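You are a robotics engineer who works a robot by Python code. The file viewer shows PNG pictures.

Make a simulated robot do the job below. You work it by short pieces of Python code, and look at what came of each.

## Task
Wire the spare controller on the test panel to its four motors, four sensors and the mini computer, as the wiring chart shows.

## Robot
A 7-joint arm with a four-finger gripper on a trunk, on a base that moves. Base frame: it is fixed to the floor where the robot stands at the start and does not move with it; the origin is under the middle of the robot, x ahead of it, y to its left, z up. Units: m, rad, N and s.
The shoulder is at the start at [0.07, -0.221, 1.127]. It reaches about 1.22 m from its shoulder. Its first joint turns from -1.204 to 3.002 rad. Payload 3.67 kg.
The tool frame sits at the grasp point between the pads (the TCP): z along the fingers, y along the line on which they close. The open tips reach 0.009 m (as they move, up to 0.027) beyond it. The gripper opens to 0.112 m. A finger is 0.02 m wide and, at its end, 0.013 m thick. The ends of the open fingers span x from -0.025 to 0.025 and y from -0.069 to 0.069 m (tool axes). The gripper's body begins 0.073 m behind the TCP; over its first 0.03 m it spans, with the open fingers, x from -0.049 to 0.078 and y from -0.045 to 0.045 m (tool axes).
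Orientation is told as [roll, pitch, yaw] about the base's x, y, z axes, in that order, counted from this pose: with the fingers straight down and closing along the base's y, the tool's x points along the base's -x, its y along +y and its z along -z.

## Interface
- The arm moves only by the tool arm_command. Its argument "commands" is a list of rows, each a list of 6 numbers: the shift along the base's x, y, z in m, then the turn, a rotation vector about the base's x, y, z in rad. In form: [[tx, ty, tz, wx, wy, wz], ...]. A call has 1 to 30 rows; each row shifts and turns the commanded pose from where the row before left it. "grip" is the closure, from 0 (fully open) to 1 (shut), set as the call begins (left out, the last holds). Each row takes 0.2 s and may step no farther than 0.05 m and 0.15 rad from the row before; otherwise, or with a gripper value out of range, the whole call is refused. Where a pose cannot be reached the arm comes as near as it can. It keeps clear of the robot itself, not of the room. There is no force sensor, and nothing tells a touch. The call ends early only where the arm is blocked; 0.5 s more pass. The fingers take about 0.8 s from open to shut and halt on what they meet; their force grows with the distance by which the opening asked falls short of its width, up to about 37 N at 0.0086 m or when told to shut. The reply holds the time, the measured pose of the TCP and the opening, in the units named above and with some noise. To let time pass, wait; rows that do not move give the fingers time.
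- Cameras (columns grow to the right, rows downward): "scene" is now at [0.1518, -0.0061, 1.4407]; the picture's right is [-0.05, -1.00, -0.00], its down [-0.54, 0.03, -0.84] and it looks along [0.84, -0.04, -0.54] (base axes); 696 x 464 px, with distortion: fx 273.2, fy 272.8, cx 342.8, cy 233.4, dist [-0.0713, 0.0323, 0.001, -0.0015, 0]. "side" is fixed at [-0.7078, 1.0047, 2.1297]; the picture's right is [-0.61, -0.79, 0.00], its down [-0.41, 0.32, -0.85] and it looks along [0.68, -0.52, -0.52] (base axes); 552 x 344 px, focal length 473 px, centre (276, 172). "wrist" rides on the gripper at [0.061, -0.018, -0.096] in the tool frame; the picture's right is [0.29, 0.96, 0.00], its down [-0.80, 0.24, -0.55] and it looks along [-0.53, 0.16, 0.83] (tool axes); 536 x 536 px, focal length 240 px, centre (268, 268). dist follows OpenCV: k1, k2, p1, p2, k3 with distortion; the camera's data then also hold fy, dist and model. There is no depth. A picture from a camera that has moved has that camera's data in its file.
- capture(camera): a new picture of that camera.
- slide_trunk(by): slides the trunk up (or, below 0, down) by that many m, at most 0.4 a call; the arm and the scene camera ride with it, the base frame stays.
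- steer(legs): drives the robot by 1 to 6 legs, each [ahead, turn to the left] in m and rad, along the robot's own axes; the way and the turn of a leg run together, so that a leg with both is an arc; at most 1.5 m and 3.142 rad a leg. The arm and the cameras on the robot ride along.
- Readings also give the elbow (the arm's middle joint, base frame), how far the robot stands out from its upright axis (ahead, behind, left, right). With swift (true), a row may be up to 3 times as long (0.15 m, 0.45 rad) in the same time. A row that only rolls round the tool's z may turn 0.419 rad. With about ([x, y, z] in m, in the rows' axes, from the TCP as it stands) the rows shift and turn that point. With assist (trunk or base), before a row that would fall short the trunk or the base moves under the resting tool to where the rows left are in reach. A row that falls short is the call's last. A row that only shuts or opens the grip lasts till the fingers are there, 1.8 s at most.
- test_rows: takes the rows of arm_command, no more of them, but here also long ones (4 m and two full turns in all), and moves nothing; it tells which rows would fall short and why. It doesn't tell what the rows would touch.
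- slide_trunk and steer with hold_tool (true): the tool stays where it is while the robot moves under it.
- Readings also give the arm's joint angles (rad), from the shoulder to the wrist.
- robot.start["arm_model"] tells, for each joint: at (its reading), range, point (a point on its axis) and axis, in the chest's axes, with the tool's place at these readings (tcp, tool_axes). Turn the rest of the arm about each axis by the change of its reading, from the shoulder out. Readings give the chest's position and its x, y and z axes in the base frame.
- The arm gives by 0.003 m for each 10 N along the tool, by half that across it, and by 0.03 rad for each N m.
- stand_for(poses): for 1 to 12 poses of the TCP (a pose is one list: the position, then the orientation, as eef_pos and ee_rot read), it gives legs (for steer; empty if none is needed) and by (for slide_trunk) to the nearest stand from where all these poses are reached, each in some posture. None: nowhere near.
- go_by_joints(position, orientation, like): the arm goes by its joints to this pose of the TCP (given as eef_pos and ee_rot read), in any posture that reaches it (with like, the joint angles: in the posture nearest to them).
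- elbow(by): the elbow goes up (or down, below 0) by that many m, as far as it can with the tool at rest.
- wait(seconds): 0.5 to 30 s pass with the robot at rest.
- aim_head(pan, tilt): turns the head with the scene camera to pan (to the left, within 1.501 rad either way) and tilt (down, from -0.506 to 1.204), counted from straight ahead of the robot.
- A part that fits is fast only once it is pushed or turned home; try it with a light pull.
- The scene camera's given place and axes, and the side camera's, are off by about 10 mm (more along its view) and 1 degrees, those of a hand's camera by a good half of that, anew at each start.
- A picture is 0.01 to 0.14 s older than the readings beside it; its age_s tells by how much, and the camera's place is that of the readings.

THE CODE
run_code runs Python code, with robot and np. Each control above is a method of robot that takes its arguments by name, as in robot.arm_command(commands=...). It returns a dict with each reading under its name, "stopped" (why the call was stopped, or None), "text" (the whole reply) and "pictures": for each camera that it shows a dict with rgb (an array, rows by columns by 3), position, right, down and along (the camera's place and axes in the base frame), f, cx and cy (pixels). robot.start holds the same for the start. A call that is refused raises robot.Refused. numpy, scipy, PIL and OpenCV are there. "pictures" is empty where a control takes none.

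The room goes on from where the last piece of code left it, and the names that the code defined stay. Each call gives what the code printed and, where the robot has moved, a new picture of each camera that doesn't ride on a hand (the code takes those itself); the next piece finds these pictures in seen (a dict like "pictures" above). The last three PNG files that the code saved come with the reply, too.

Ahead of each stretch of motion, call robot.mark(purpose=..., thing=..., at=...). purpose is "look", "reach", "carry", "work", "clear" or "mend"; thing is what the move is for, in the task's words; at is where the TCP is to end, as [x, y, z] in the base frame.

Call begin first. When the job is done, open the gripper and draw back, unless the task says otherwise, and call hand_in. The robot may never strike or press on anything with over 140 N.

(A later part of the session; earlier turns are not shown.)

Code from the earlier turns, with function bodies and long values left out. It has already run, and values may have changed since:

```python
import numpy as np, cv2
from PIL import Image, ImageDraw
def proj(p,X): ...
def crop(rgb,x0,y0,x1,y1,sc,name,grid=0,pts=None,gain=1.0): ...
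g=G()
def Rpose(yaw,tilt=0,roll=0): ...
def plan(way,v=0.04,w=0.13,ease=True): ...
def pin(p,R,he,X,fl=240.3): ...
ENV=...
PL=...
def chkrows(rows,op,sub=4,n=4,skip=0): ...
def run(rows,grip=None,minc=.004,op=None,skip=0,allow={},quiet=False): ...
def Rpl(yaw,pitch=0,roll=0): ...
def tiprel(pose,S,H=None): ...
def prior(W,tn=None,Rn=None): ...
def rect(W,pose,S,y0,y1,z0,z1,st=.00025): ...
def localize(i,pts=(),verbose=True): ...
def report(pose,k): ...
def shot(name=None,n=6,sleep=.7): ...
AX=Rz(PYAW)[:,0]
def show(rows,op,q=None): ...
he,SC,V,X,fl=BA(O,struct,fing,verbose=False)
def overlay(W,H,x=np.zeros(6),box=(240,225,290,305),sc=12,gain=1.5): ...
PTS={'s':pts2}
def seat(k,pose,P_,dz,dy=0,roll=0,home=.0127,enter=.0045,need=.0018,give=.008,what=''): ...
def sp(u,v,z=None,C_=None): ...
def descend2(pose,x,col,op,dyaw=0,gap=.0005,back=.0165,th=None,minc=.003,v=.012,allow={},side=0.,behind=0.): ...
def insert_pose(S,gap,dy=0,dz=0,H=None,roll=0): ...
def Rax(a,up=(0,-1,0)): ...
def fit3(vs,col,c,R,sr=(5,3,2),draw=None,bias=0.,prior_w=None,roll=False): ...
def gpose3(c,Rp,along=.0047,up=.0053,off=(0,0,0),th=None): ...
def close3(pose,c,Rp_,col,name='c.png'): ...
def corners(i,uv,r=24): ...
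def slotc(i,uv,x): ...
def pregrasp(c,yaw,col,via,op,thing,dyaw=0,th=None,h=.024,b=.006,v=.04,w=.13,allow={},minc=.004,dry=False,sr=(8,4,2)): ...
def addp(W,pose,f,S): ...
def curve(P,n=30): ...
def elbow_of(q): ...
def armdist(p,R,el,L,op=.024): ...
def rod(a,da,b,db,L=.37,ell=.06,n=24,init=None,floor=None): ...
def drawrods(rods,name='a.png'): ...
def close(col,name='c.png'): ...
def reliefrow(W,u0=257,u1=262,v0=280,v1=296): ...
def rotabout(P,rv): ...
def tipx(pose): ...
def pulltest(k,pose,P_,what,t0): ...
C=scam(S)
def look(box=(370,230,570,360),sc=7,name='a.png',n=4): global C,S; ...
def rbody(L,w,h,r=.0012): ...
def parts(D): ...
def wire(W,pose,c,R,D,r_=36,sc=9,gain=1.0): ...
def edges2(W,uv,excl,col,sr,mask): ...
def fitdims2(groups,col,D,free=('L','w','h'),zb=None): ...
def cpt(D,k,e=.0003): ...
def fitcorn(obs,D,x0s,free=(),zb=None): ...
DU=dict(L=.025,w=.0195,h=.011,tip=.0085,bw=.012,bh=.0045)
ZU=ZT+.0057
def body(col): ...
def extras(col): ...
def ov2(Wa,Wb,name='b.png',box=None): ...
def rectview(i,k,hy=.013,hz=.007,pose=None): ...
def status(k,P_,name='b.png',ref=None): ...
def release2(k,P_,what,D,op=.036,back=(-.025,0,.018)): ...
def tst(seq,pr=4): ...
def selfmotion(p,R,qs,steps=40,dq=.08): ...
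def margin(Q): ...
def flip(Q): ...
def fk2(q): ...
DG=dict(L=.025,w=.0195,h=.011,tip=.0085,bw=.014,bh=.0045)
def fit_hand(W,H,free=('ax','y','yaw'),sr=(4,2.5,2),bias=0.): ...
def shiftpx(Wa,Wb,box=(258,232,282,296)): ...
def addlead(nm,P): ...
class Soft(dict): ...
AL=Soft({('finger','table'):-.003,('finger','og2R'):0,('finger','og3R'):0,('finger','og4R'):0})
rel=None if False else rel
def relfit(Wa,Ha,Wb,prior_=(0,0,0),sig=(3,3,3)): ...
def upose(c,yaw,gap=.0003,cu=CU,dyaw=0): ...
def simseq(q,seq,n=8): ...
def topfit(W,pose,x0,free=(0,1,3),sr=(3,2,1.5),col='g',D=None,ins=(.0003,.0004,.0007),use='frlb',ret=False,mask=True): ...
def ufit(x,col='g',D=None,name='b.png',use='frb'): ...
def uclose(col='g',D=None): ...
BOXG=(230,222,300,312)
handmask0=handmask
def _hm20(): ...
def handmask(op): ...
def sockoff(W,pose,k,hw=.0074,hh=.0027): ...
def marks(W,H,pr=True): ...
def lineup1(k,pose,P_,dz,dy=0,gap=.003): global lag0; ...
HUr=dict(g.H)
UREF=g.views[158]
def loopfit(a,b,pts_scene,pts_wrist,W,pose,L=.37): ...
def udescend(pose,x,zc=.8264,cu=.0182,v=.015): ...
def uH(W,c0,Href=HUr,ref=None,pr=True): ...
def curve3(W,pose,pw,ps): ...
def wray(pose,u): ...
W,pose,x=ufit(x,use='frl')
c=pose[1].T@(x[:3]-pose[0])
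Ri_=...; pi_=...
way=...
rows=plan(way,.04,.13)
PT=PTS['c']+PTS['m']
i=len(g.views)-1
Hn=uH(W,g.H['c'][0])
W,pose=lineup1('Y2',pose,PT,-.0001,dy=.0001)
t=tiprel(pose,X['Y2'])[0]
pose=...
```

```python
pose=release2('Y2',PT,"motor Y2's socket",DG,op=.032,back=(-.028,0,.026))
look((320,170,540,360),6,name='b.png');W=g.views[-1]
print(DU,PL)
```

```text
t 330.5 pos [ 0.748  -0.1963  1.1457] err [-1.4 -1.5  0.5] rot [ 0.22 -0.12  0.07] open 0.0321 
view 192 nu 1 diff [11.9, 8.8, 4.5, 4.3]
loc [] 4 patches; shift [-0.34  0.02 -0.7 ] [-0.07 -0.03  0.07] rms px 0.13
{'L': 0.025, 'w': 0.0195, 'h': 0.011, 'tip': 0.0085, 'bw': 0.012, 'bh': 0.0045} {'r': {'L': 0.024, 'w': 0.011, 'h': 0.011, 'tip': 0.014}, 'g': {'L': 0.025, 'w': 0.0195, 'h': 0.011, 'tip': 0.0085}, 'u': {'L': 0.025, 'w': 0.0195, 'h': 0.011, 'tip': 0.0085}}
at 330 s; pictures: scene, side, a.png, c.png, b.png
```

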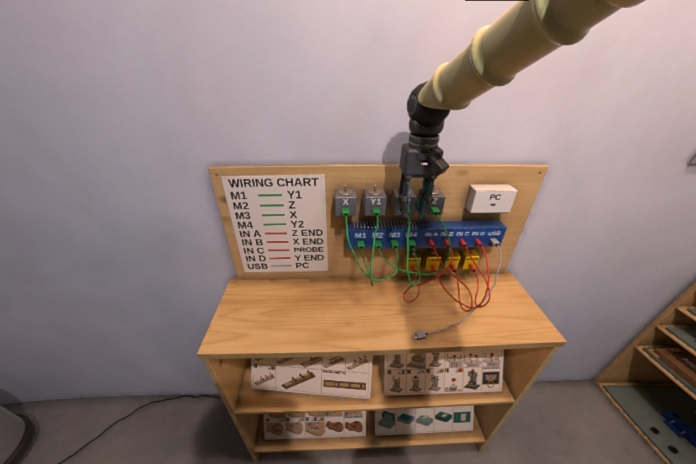

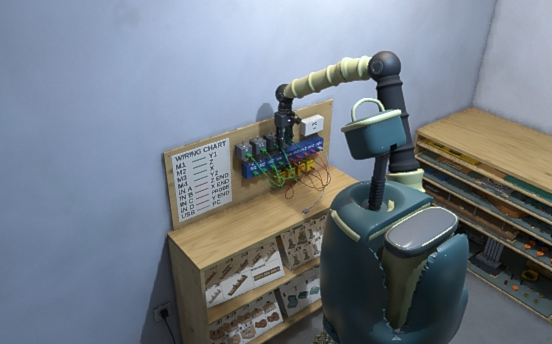

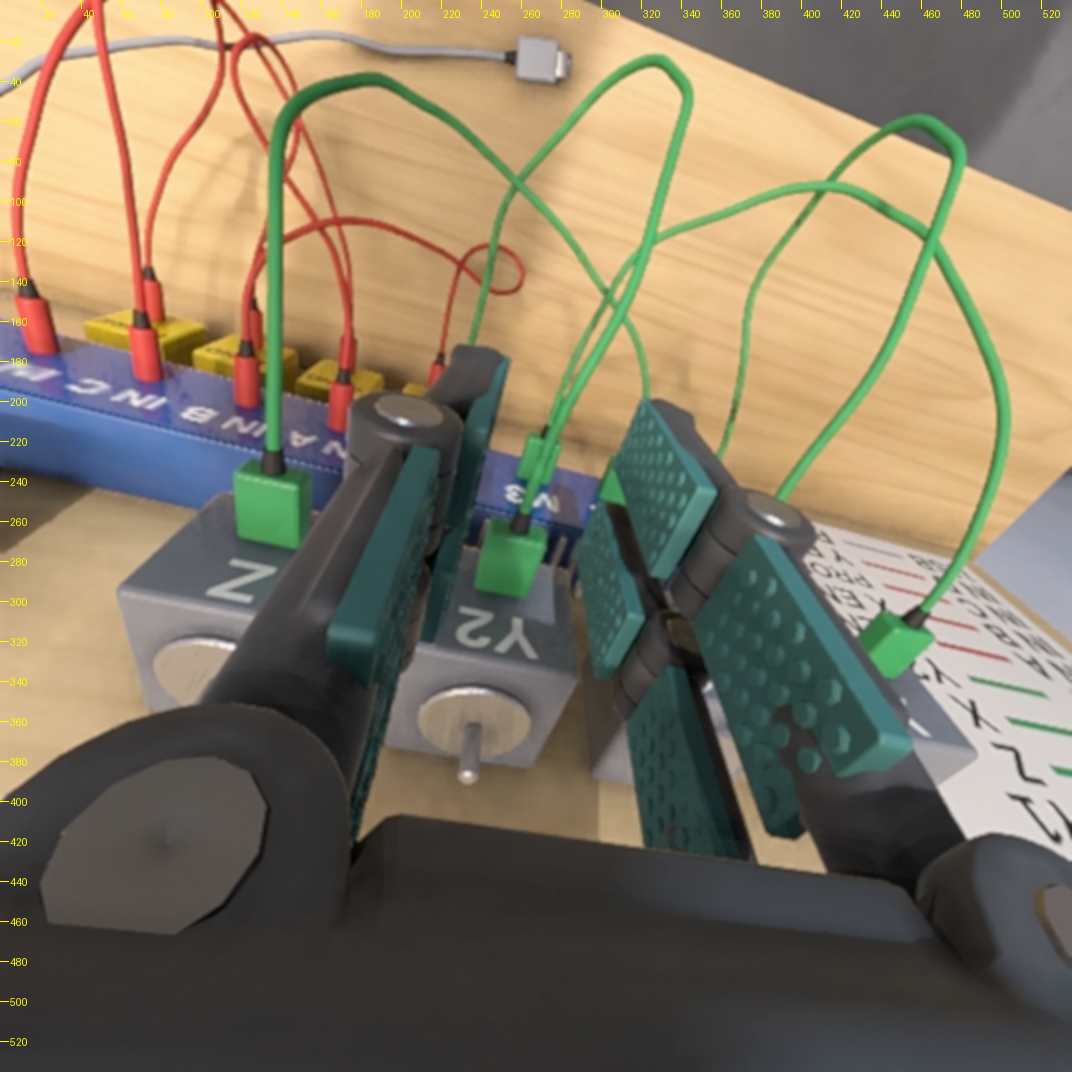

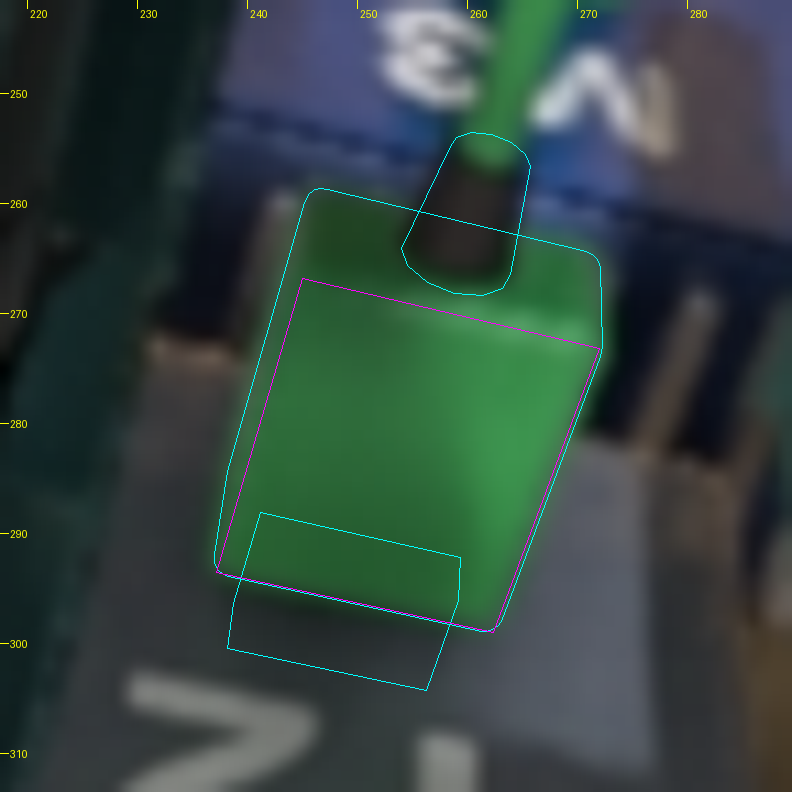

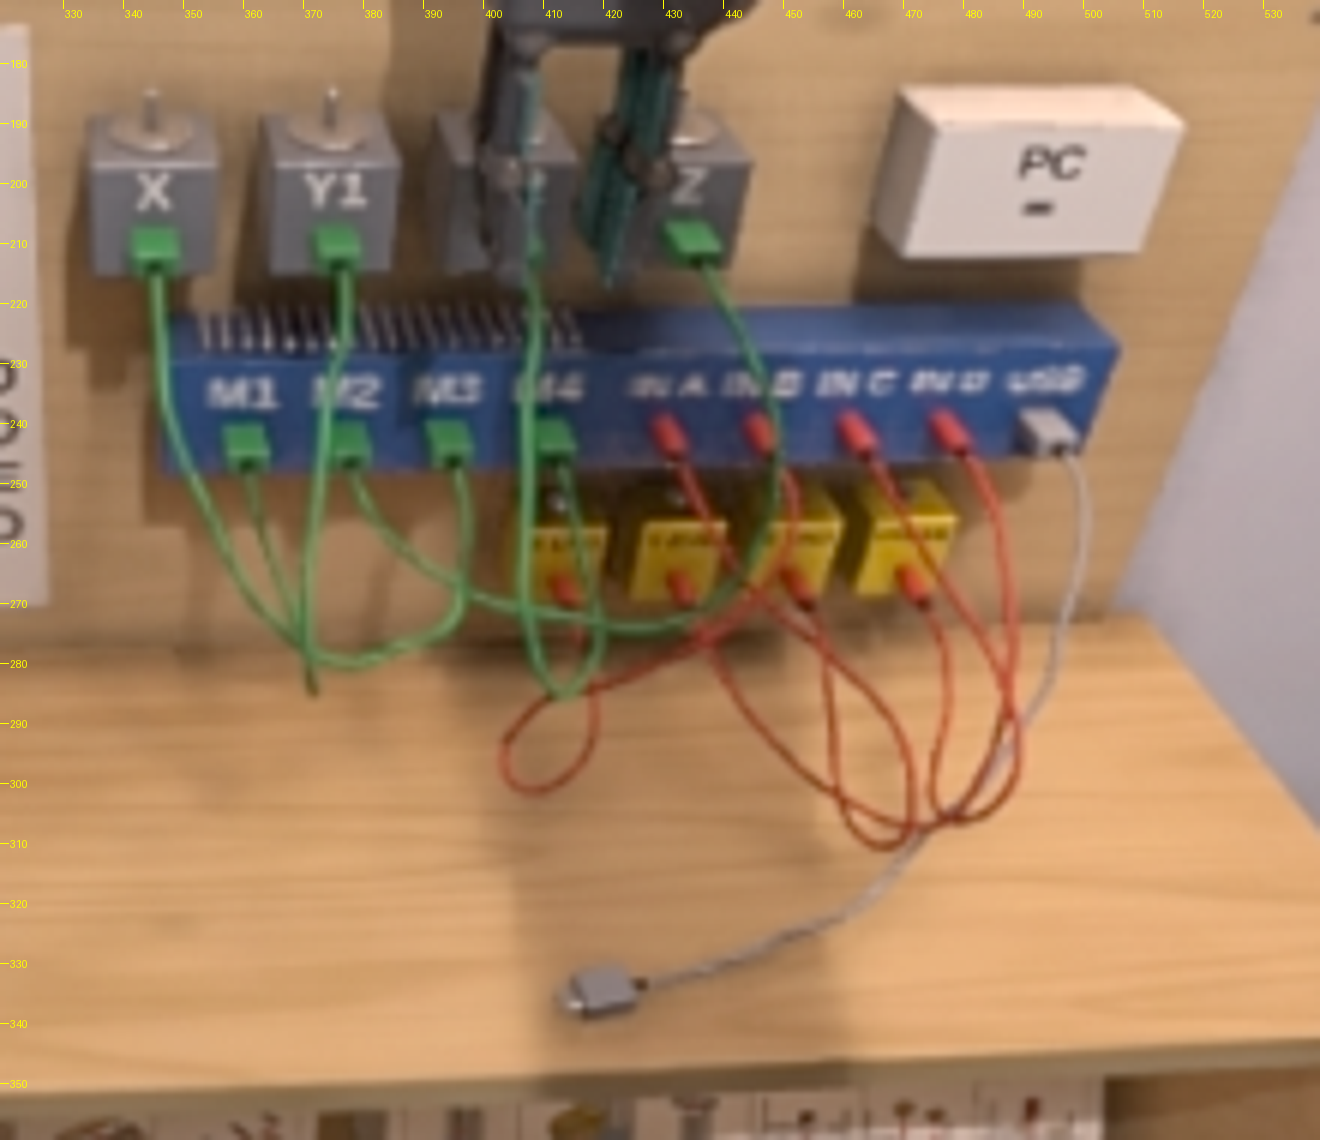

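```python
def tipat(pose,uw,vs):
    cw,d=wray(pose,uw);P=cw+np.outer(np.arange(.1,.5,.001),d);uv=np.array(proj(C,P));j=np.linalg.norm(uv-vs,axis=1).argmin();print(P[j].round(3),uv[j].round(1));return P[j]
t1=tipat(pose,(327,30),(411,284));tipat(pose,(343,50),(407,276));tipat(pose,(127,18),(467,311))
W174=g.views[174];tipat(W174['pose'],(166,1),(484,304));tipat(W174['pose'],(172,27),(480,302));tipat(W174['pose'],(202,48),(467,311))
Pl=rod(rel('M4'),-AX,rel('Y2'),-AX,ell=.11);addlead('l4',Pl);print(Pl[::3].round(3))
ENV['l4_tip']=(t1[0]-.008,t1[0]+.015,t1[1]-.01,t1[1]+.015,t1[2]-.02,t1[2]+.05)
x=np.r_[.6225,-.2345,ZU,np.radians(100),0,0]
Image.fromarray(np.hstack([wire(W,pose,x[:3],Rpl(*x[3:]),DU,r_=30,sc=12),wire(W174,W174['pose'],x[:3],Rpl(*x[3:]),DU,r_=30,sc=12)])).save('c.png')
```

```text
[ 0.638 -0.184  0.982] [409.2 283.6]
[ 0.649 -0.171  1.002] [404.  274.8]
[ 0.663 -0.387  0.851] [471.9 309.6]
[ 0.642 -0.41   0.898] [488.2 303.3]
[ 0.657 -0.407  0.887] [483.3 301.9]
[ 0.662 -0.385  0.847] [470.9 310.9]
[[ 0.788 -0.229  0.982]
 [ 0.743 -0.229  0.972]
 [ 0.698 -0.225  0.962]
 [ 0.655 -0.214  0.972]
 [ 0.635 -0.199  1.008]
 [ 0.649 -0.19   1.05 ]
 [ 0.686 -0.189  1.078]
 [ 0.73  -0.192  1.093]
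 [ 0.776 -0.195  1.097]]
at 330 s; pictures: c.png
```

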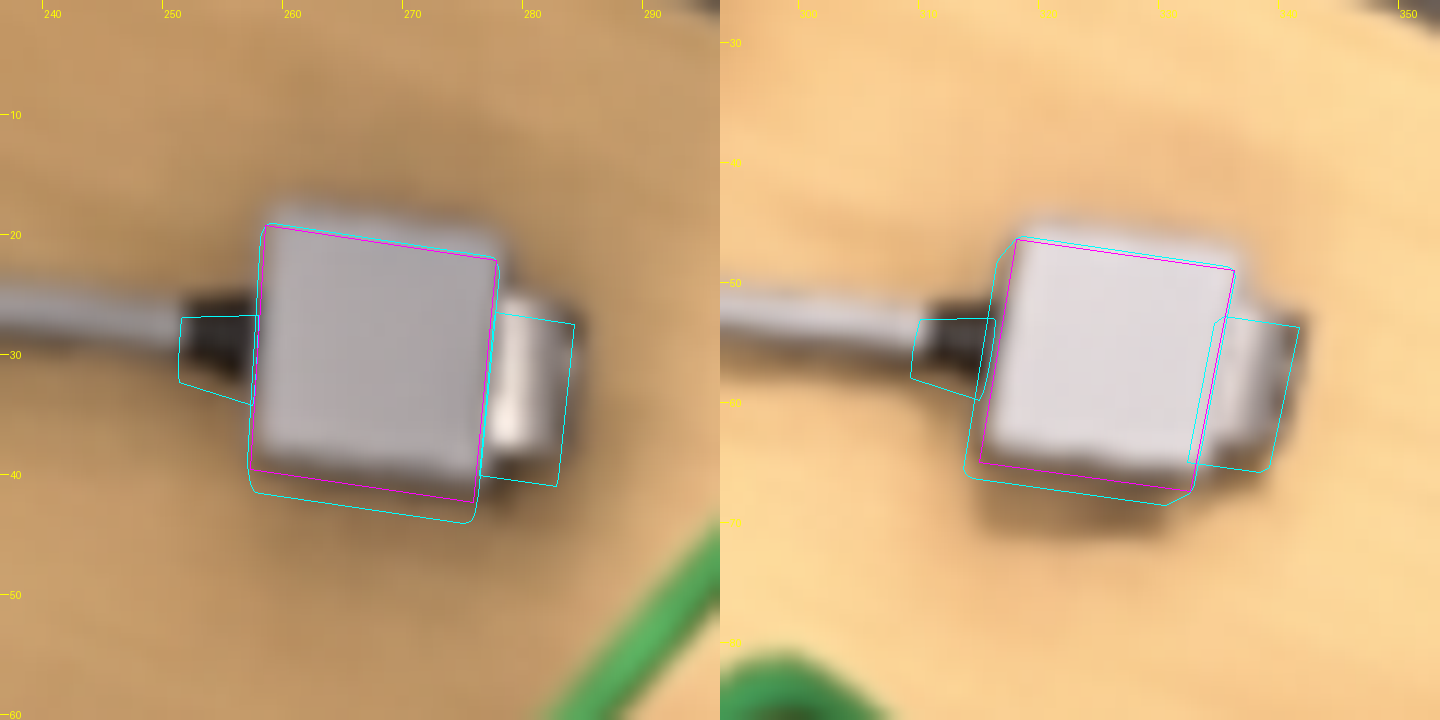

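```python
x=np.r_[.6213,-.2342,ZU,np.radians(101),0,0]
p1,R1=upose(x[:3],x[3]);ENV['l_red']=(.64,.70,-.42,-.37,.84,.93)
way=[(np.array([.69,-.215,1.15]),Rpose(18,0)),(np.array([.60,-.245,1.09]),Rpose(52,0)),(np.array([.588,-.255,.955]),Rpose(86,0)),(p1+[0,0,.03],R1)]
rows=plan(way,.048,.14);q0=np.array(g.last['joint angles']);show(rows,.032,q0)
print([(k,round(v[0]*1e3),v[1]) for k,v in chkrows(rows,.032)[0][:10]])
print([(k,round(v[0]*1e3),v[1]) for k,v in chkrows(plan(way+[(p1,R1)],.048,.14),.028)[0][:10]])
```

```text
15 every row is in reach [(('palm', 'l4_6'), -5, 15), (('box', 'l4_9'), -3, 15), (('palm', 'l2_9'), -2, 15)]
[[ 2.71  0.2   0.23  1.73 -0.32 -1.05  0.22  0.  ]
 [ 2.81  0.33  0.27  1.91 -0.46 -1.03 -0.05  0.  ]
 [ 2.85  0.45  0.28  2.09 -0.62 -0.97 -0.3   0.  ]
 [ 2.75  0.53  0.29  2.17 -0.81 -0.88 -0.55  0.  ]
 [ 2.56  0.55  0.29  2.19 -1.02 -0.74 -0.77  0.  ]]
[(('palm', 'l4_6'), -5, 15), (('box', 'l4_9'), -3, 15), (('palm', 'l2_9'), -2, 15), (('palm', 'l2_12'), 2, 15), (('wrist', 'l4_9'), 2, 15), (('palm', 'l4_9'), 2, 15), (('knuckle', 'l4_6'), 7, 14), (('box', 'l4_tip'), 8, 15), (('box', 'l4_12'), 8, 14), (('knuckle', 'l4_9'), 10, 14)]
[(('palm', 'l4_6'), -4, 14), (('finger', 'ouL'), -3, 15), (('box', 'l4_9'), -2, 14), (('wrist', 'l4_9'), -2, 15), (('finger', 'table'), 0, 15), (('palm', 'l2_9'), 1, 14), (('wrist', 'l2_9'), 2, 15), (('palm', 'l2_12'), 2, 14), (('knuckle', 'l4_6'), 2, 13), (('palm', 'l4_9'), 2, 14)]
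at 330 s; pictures: scene, side
```

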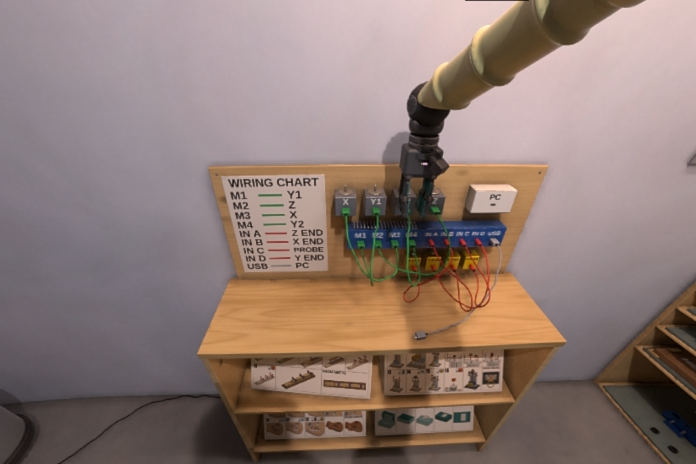

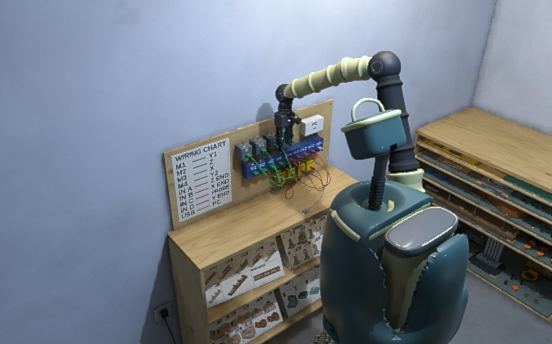

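```python
way[-1]=(p1+[0,0,.024],R1);rows=plan(way,.048,.14)
robot.mark(purpose='reach',thing="free plug of the USB lead (for the mini computer)",at=p1.tolist())
r=run(rows,grip=1-.028/.112,allow=AL)
W,pose,x=ufit(x,col='u',D=DU,use='frl');crop(W['rgb'],0,0,536,536,2,'a.png',20,gain=1.2)
```

```text
clear [('palm/l4_6', -5.2, 15), ('box/l4_9', -3.2, 15), ('palm/l2_9', 0.3, 15)] rows 15
t 333.9 pos [ 0.6225 -0.2533  0.8488] err [-2.3 -0.9 -2.3] rot [-0.2  -0.16  0.18] open 0.0279 ('q', [2.389, 0.524, 0.305, 2.112, -1.133, -0.661, -0.86], 'el', [0.4083, -0.4724, 1.4407], 'ch', [0.0002, -0.0007, 1.1318])
view 193 nu 1 diff [8.5, 4.0, 11.7, 7.7]
topfit [ 0.6223 -0.2329  0.8062] [102.3   0.    0. ] {'f': (11, 0.08), 'r': (9, 0.03), 'l': (5, 0.56)}
centre in tool [-19.32  -3.26  43.31] dyaw 1.1 tilt 0.14 cmd z 0.8511 est z 0.8496
at 334 s; pictures: scene, side, b.png, a.png
```

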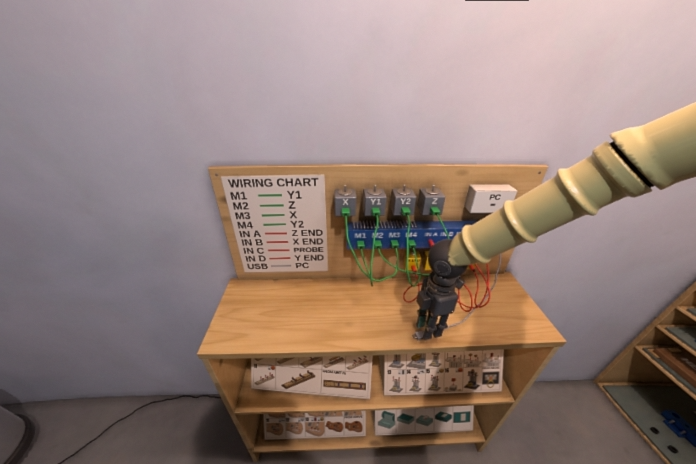

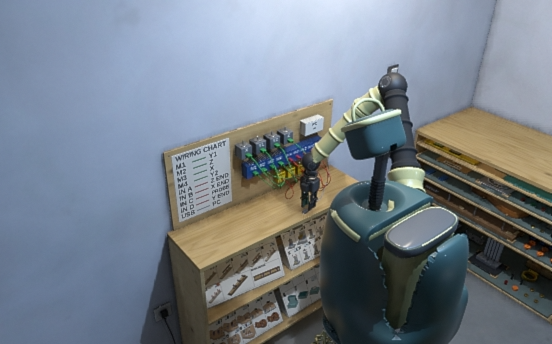

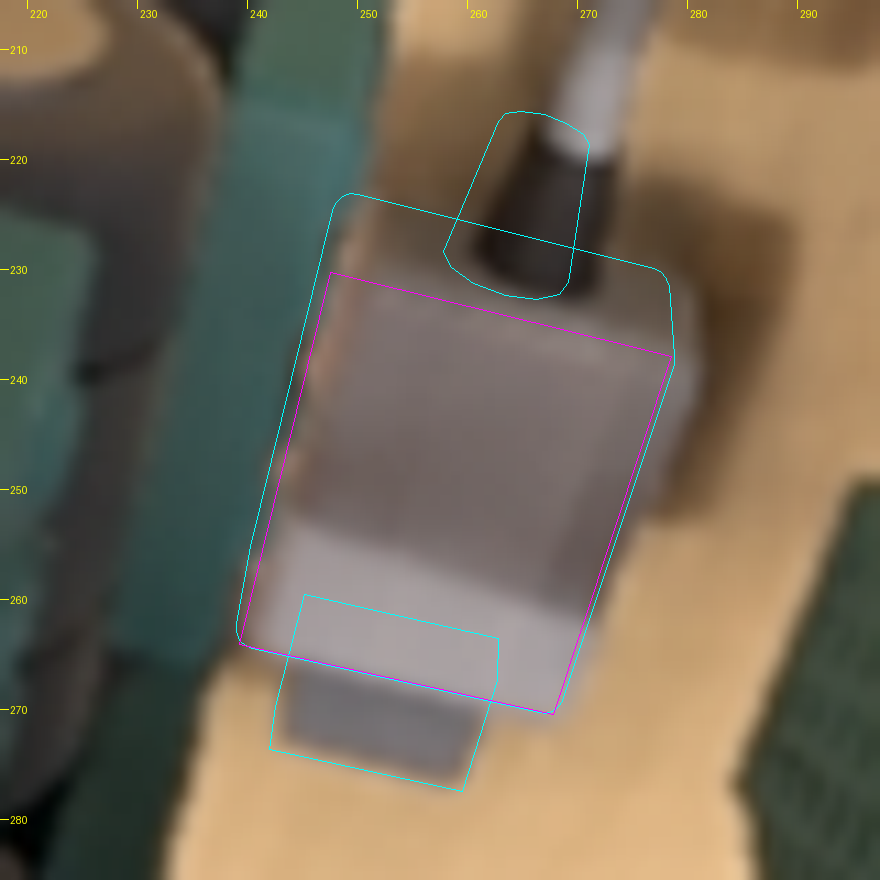

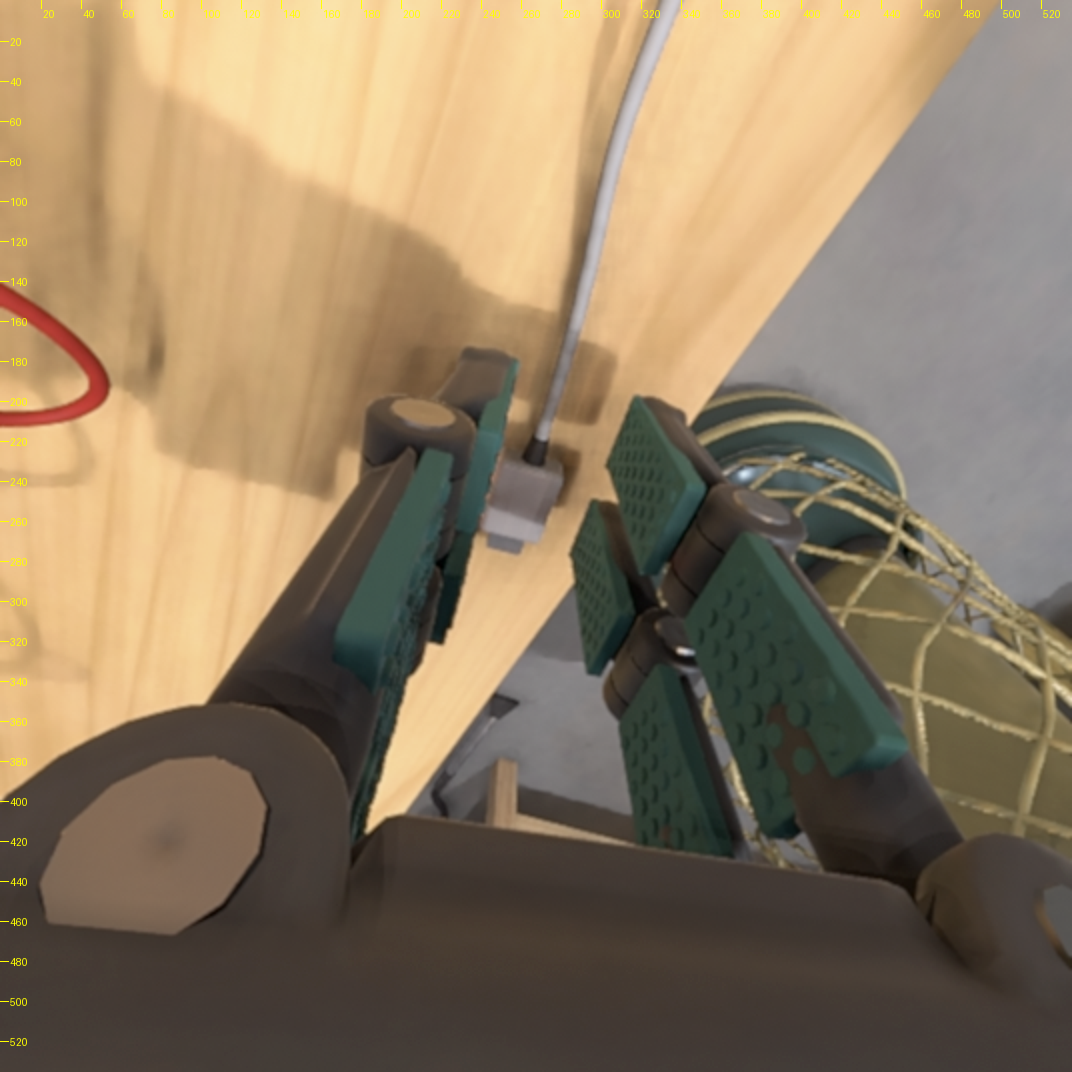

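```python
x=np.r_[.6215,-.2331,ZU,np.radians(99.6),0,0]
im0=wire(W,pose,x[:3],Rpl(*x[3:]),DU,r_=40,sc=9,gain=1.2)
del ENV['ouL']
r=udescend(pose,x,cu=.018)
W=shot();pose=prior(W)
Image.fromarray(np.hstack([im0,wire(W,pose,x[:3],Rpl(*x[3:]),DU,r_=40,sc=9,gain=1.4)])).save('b.png');print((pose[1].T@(x[:3]-pose[0])*1e3).round(2))
```

```text
clear [('palm/l4_6', -4.9, 1), ('box/l4_9', -3.3, 1), ('wrist/l4_9', -2.6, 2)] rows 3
t 334.7 pos [ 0.6258 -0.2514  0.8274] err [-0.8 -0.6  1. ] rot [ 0.03 -0.14 -0.1 ] open 0.0279 ('q', [2.349, 0.501, 0.293, 2.098, -1.147, -0.616, -0.822], 'el', [0.4228, -0.4621, 1.4306], 'ch', [0.0006, -0.0005, 1.1318])
view 194 nu 1 diff [1.1, 4.0, 0.9, 7.1]
[-18.36   0.85  20.83]
at 335 s; pictures: scene, side, b.png
```

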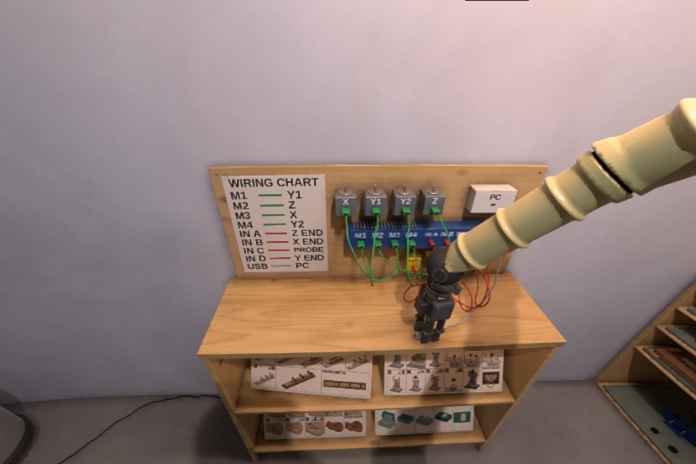

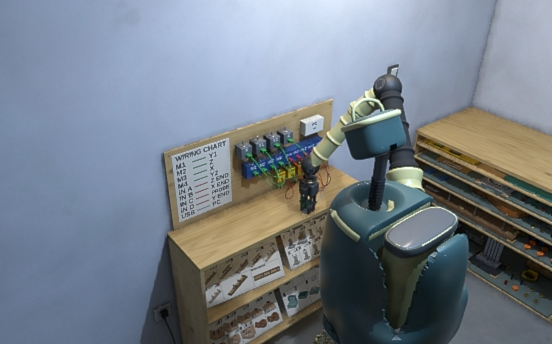

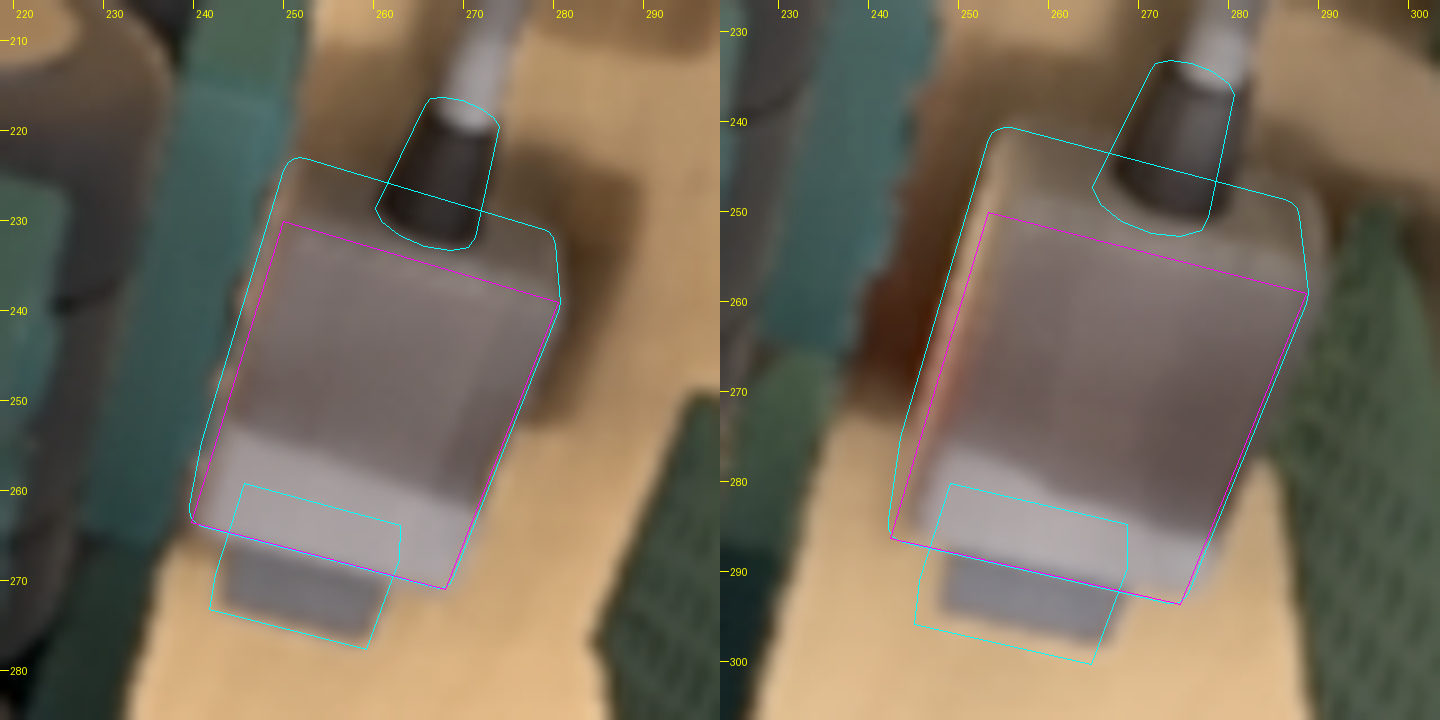

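```python
g.pre=(len(g.views)-1,pose,x)
uclose('u',DU);g.H=dict(HUr,c=np.array([-.0177,0,.0212]),col='u')
Image.fromarray(np.hstack([overlay(UREF,HUr,box=BOXG,sc=10,gain=1.5),overlay(g.ref,g.H,box=BOXG,sc=10,gain=1.5)])).save('c.png')
del ENV['usblead']
pi_,Ri_=insert_pose(X['PC'],.027,dz=0);print(pi_)
way=[(g.p+[-.012,-.005,.03],g.R),(np.array([.57,-.32,.885]),Rpose(70,0)),(np.array([.565,-.44,.945]),Rpose(34,0)),(np.array([.615,-.46,1.055]),Rpose(9,0)),(np.array([.70,-.45,1.118]),Rpose(0,0)),(pi_,Ri_)]
rows=plan(way,.04,.13);show(rows,.02,np.array(g.last['joint angles']))
print([(k,round(v[0]*1e3),v[1]) for k,v in chkrows(rows,.02)[0][:10]])
```

```text
t 335.5 pos [ 0.6258 -0.251   0.8279] err [-0.8 -0.2  1.5] rot [-0.1  -0.05 -0.1 ] open 0.0203 
view 195 nu 1 diff [9.7, 7.5, 11.9, 1.9]
[-18.35983169   0.          20.83320211] [[-1.     0.    -0.002]
 [ 0.     1.     0.   ]
 [ 0.002  0.    -1.   ]]
[ 0.75427105 -0.44927056  1.12297546]
19 every row is in reach [(('palm', 'l4_6'), -5, 1), (('wrist', 'l4_9'), -2, 1), (('box', 'l4_9'), 2, 1)]
[[ 2.41  0.53  0.3   2.13 -1.12 -0.66 -0.85  0.  ]
 [ 2.54  0.54  0.17  2.21 -1.07 -0.62 -0.6   0.  ]
 [ 2.66  0.57  0.02  2.21 -0.99 -0.63 -0.42  0.  ]
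 [ 2.78  0.61 -0.13  2.16 -0.87 -0.69 -0.3   0.  ]
 [ 2.88  0.56 -0.15  2.05 -0.68 -0.83 -0.13  0.  ]
 [ 2.84  0.48 -0.07  1.83 -0.51 -1.    0.01  0.  ]
 [ 2.68  0.44  0.01  1.59 -0.45 -1.1   0.02  0.  ]]
[(('palm', 'l4_6'), -5, 1), (('wrist', 'l4_9'), -2, 1), (('box', 'l4_9'), 2, 1), (('wrist', 'l2_9'), 2, 1), (('wrist', 'l4_6'), 3, 1), (('palm', 'l2_12'), 3, 1), (('palm', 'l4_9'), 3, 1), (('cam', 'loops'), 4, 1), (('palm', 'l2_9'), 5, 1), (('box', 'l4_tip'), 9, 1)]
at 336 s; pictures: scene, side, c.png
```

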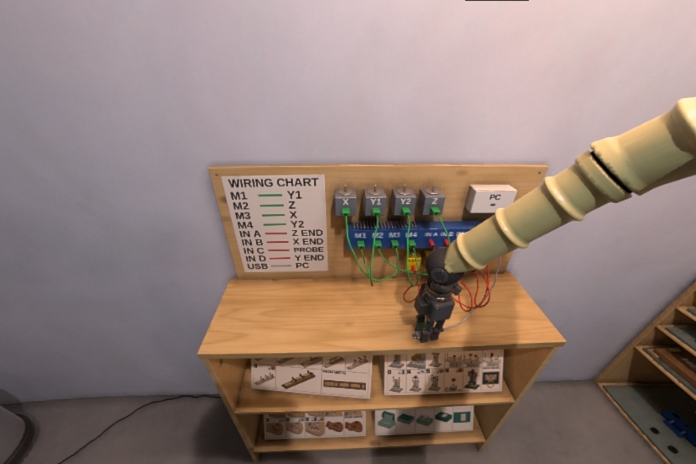

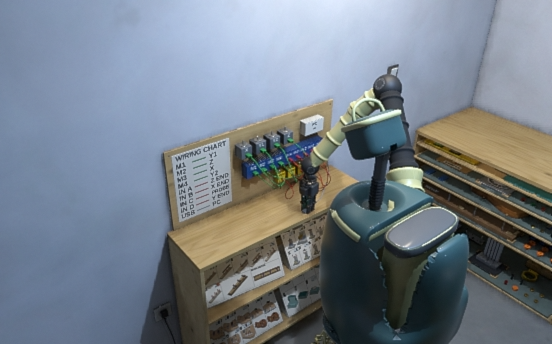

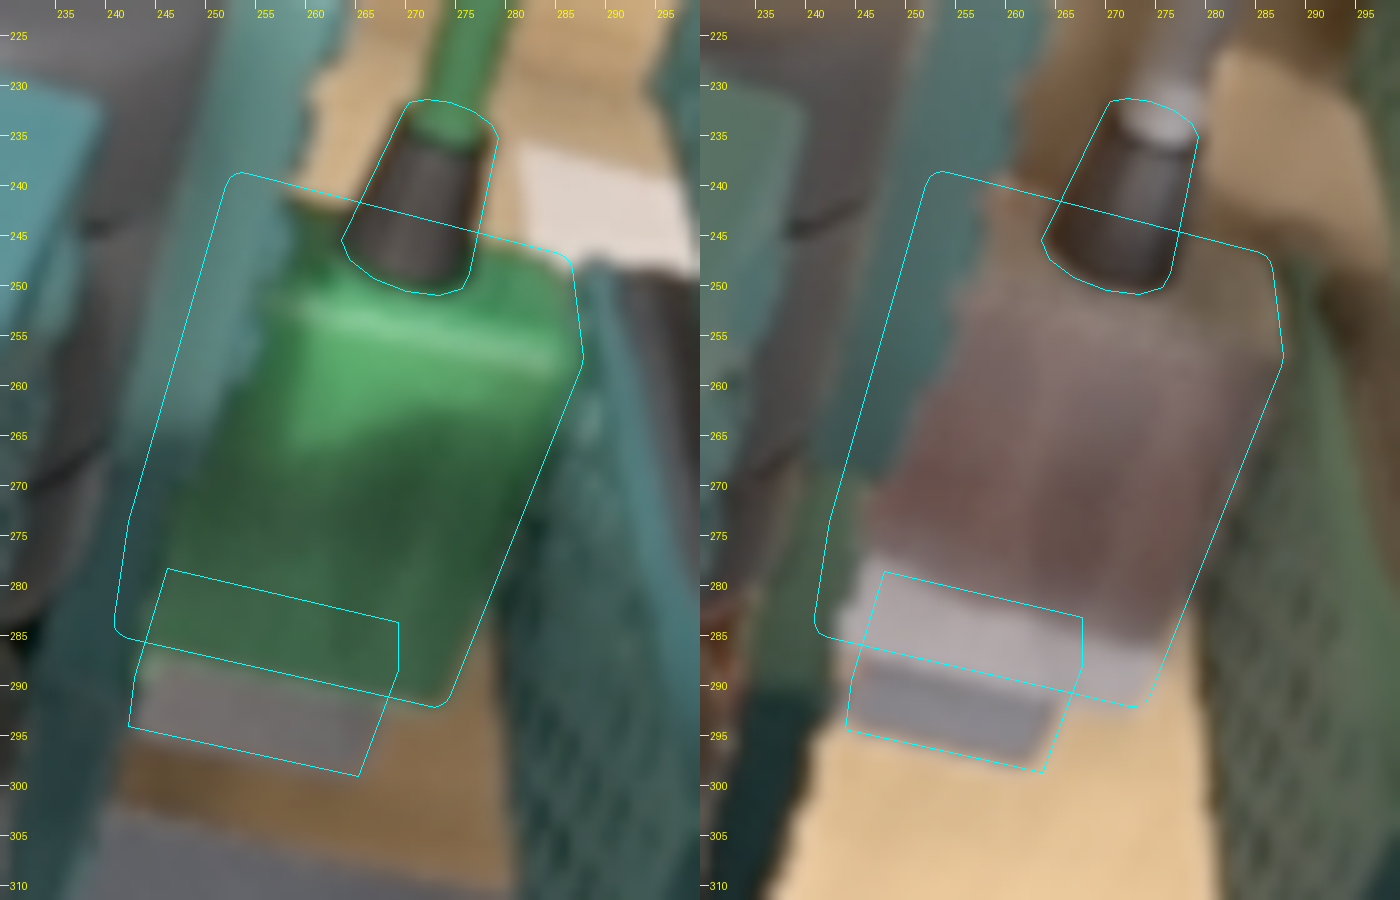

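```python
robot.mark(purpose='carry',thing="plug of the USB lead to the mini computer",at=pi_.tolist())
r=run(rows,allow=AL,minc=.002)
PT=PTS['c']+PTS['m']
W=shot('a.png');i=len(g.views)-1;pose=localize(i,PT);report(pose,'PC');ov2(g.ref,W,'b.png');sockoff(W,pose,'PC',hw=.0062)
Image.fromarray(np.hstack([rectview(i,'PC'),rectview(158,'X')])).save('c.png')
```

```text
clear [('palm/l4_6', -5.0, 1), ('wrist/l4_9', -1.9, 1), ('box/l4_9', 1.6, 1)] rows 19
t 339.9 pos [ 0.754  -0.4502  1.1239] err [-0.3 -0.9  0.9] rot [-0.06 -0.15  0.2 ] open 0.0198 ('q', [2.683, 0.443, 0.014, 1.597, -0.457, -1.091, 0.028], 'el', [0.3082, -0.4427, 1.5389], 'ch', [0.0006, -0.0006, 1.1316])
view 196 nu 1 diff [16.4, 9.0, 21.0, 9.8]
loc [] 1 patches; shift [-0.57  0.59  0.55] [ 0.01 -0.    0.02] rms px 0.04
tip vs PC mm [-27.75   0.76   1.26] deg [-0.04 -0.18  0.22]
PC offset y,z mm [ 0.95 -0.3 ] size 12.9 5.6
at 340 s; pictures: scene, side, a.png, b.png, c.png
```

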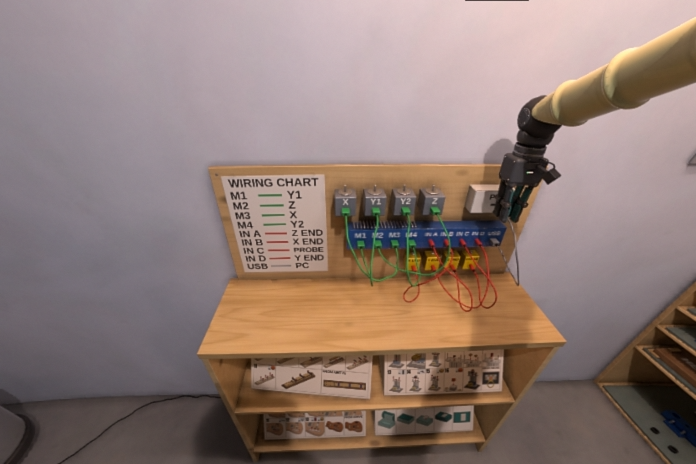

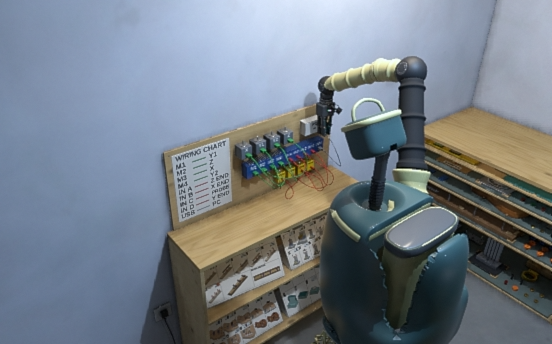

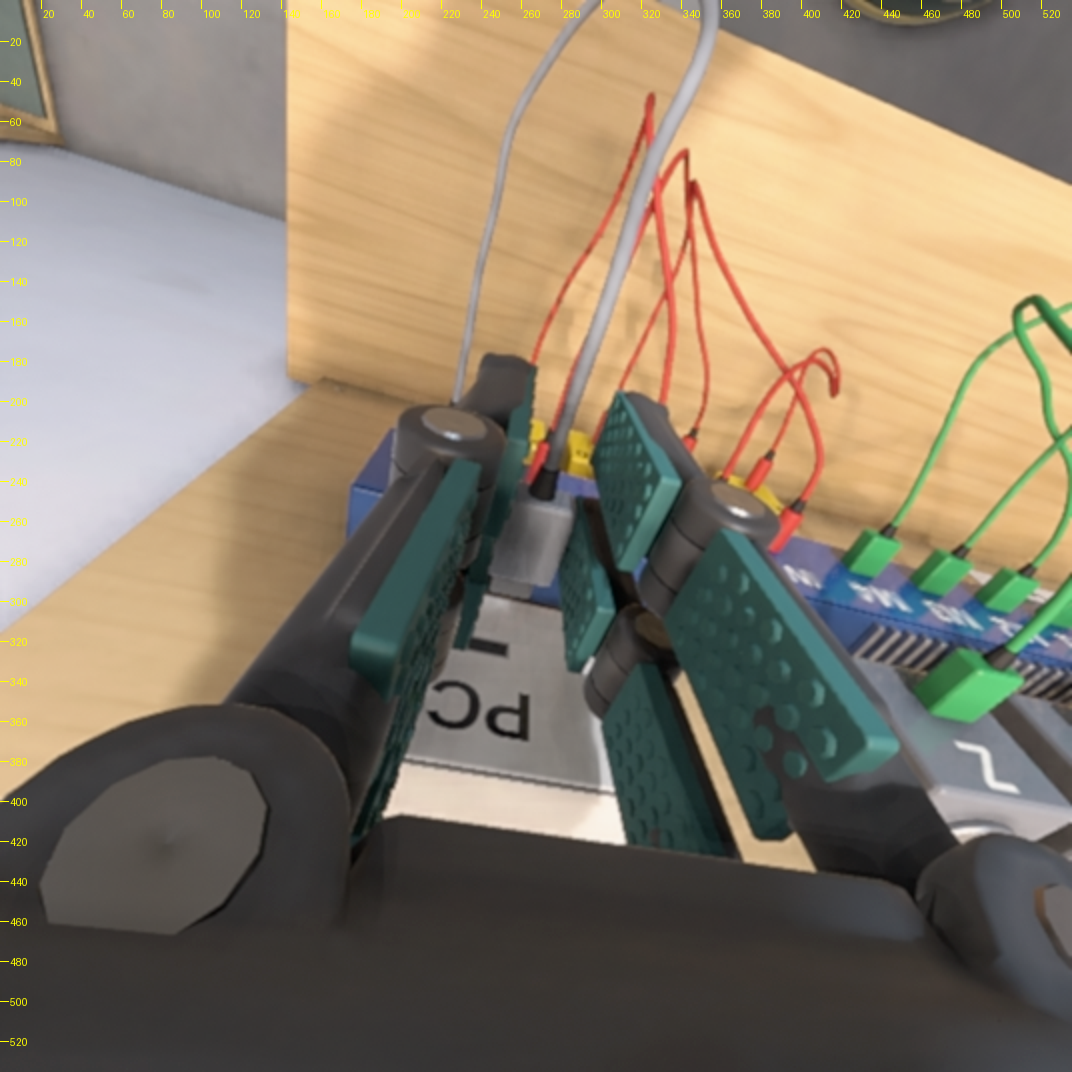

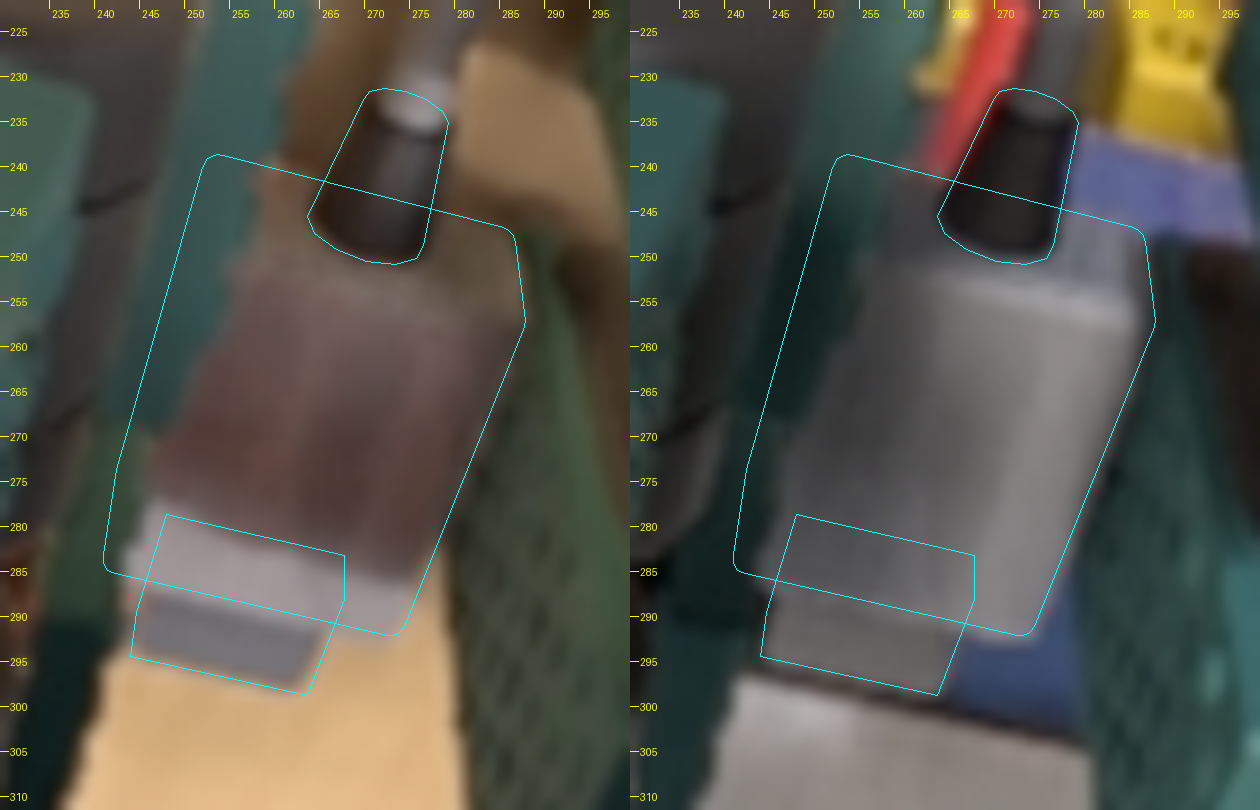

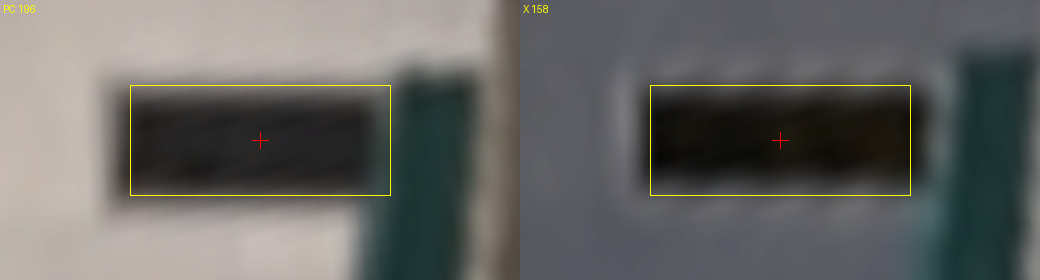

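```python
cand=[]
for j,Wj in enumerate(g.views):
    if 'pose' not in Wj or j==i: continue
    ps=Wj['pose'];cw=ps[0]+ps[1]@he[0];d=X['PC']-cw
    if ((X['PC']-ps[0])@ps[1]-he[0])@he[1][:,2]<.03: continue
    uv=pin(*ps,he,X['PC'][None])[0]
    if uv.min()>12 and uv.max()<524 and not handmask0(Wj['open'])[int(uv[1]),int(uv[0])]: cand.append((round(np.linalg.norm(d),3),j,uv.round(0),(d/np.linalg.norm(d)).round(2)))
cand.sort(key=lambda c:c[0]);print(*cand[:16],sep='\n')
def rv(j,hy=.02,z0=-.008,z1=.04):
    Wj=g.views[j];im,_,_,_=rect(Wj,Wj['pose'],X['PC'],-hy,hy,z0,z1,.000125);im=Image.fromarray(np.clip(im,0,255).astype(np.uint8));d=ImageDraw.Draw(im);cx,cy=im.size[0]/2,z1/.000125
    d.rectangle([cx-48,cy-18,cx+48,cy+18],outline=(255,255,0));d.text((3,3),str(j),fill=(255,0,0));return np.array(im)
js=[c[1] for c in cand[:9]]+[i]
ims=[rv(j) for j in js];ims+=[ims[-1]*0]*(10-len(ims))
Image.fromarray(np.vstack([np.hstack(ims[:5]),np.hstack(ims[5:10])])).save('a.png')
```

```text
(np.float64(0.135), 58, array([383.,  27.]), array([ 0.96, -0.26, -0.02]))
(np.float64(0.155), 69, array([493.,  68.]), array([ 0.84, -0.54, -0.01]))
at 340 s; pictures: a.png
```

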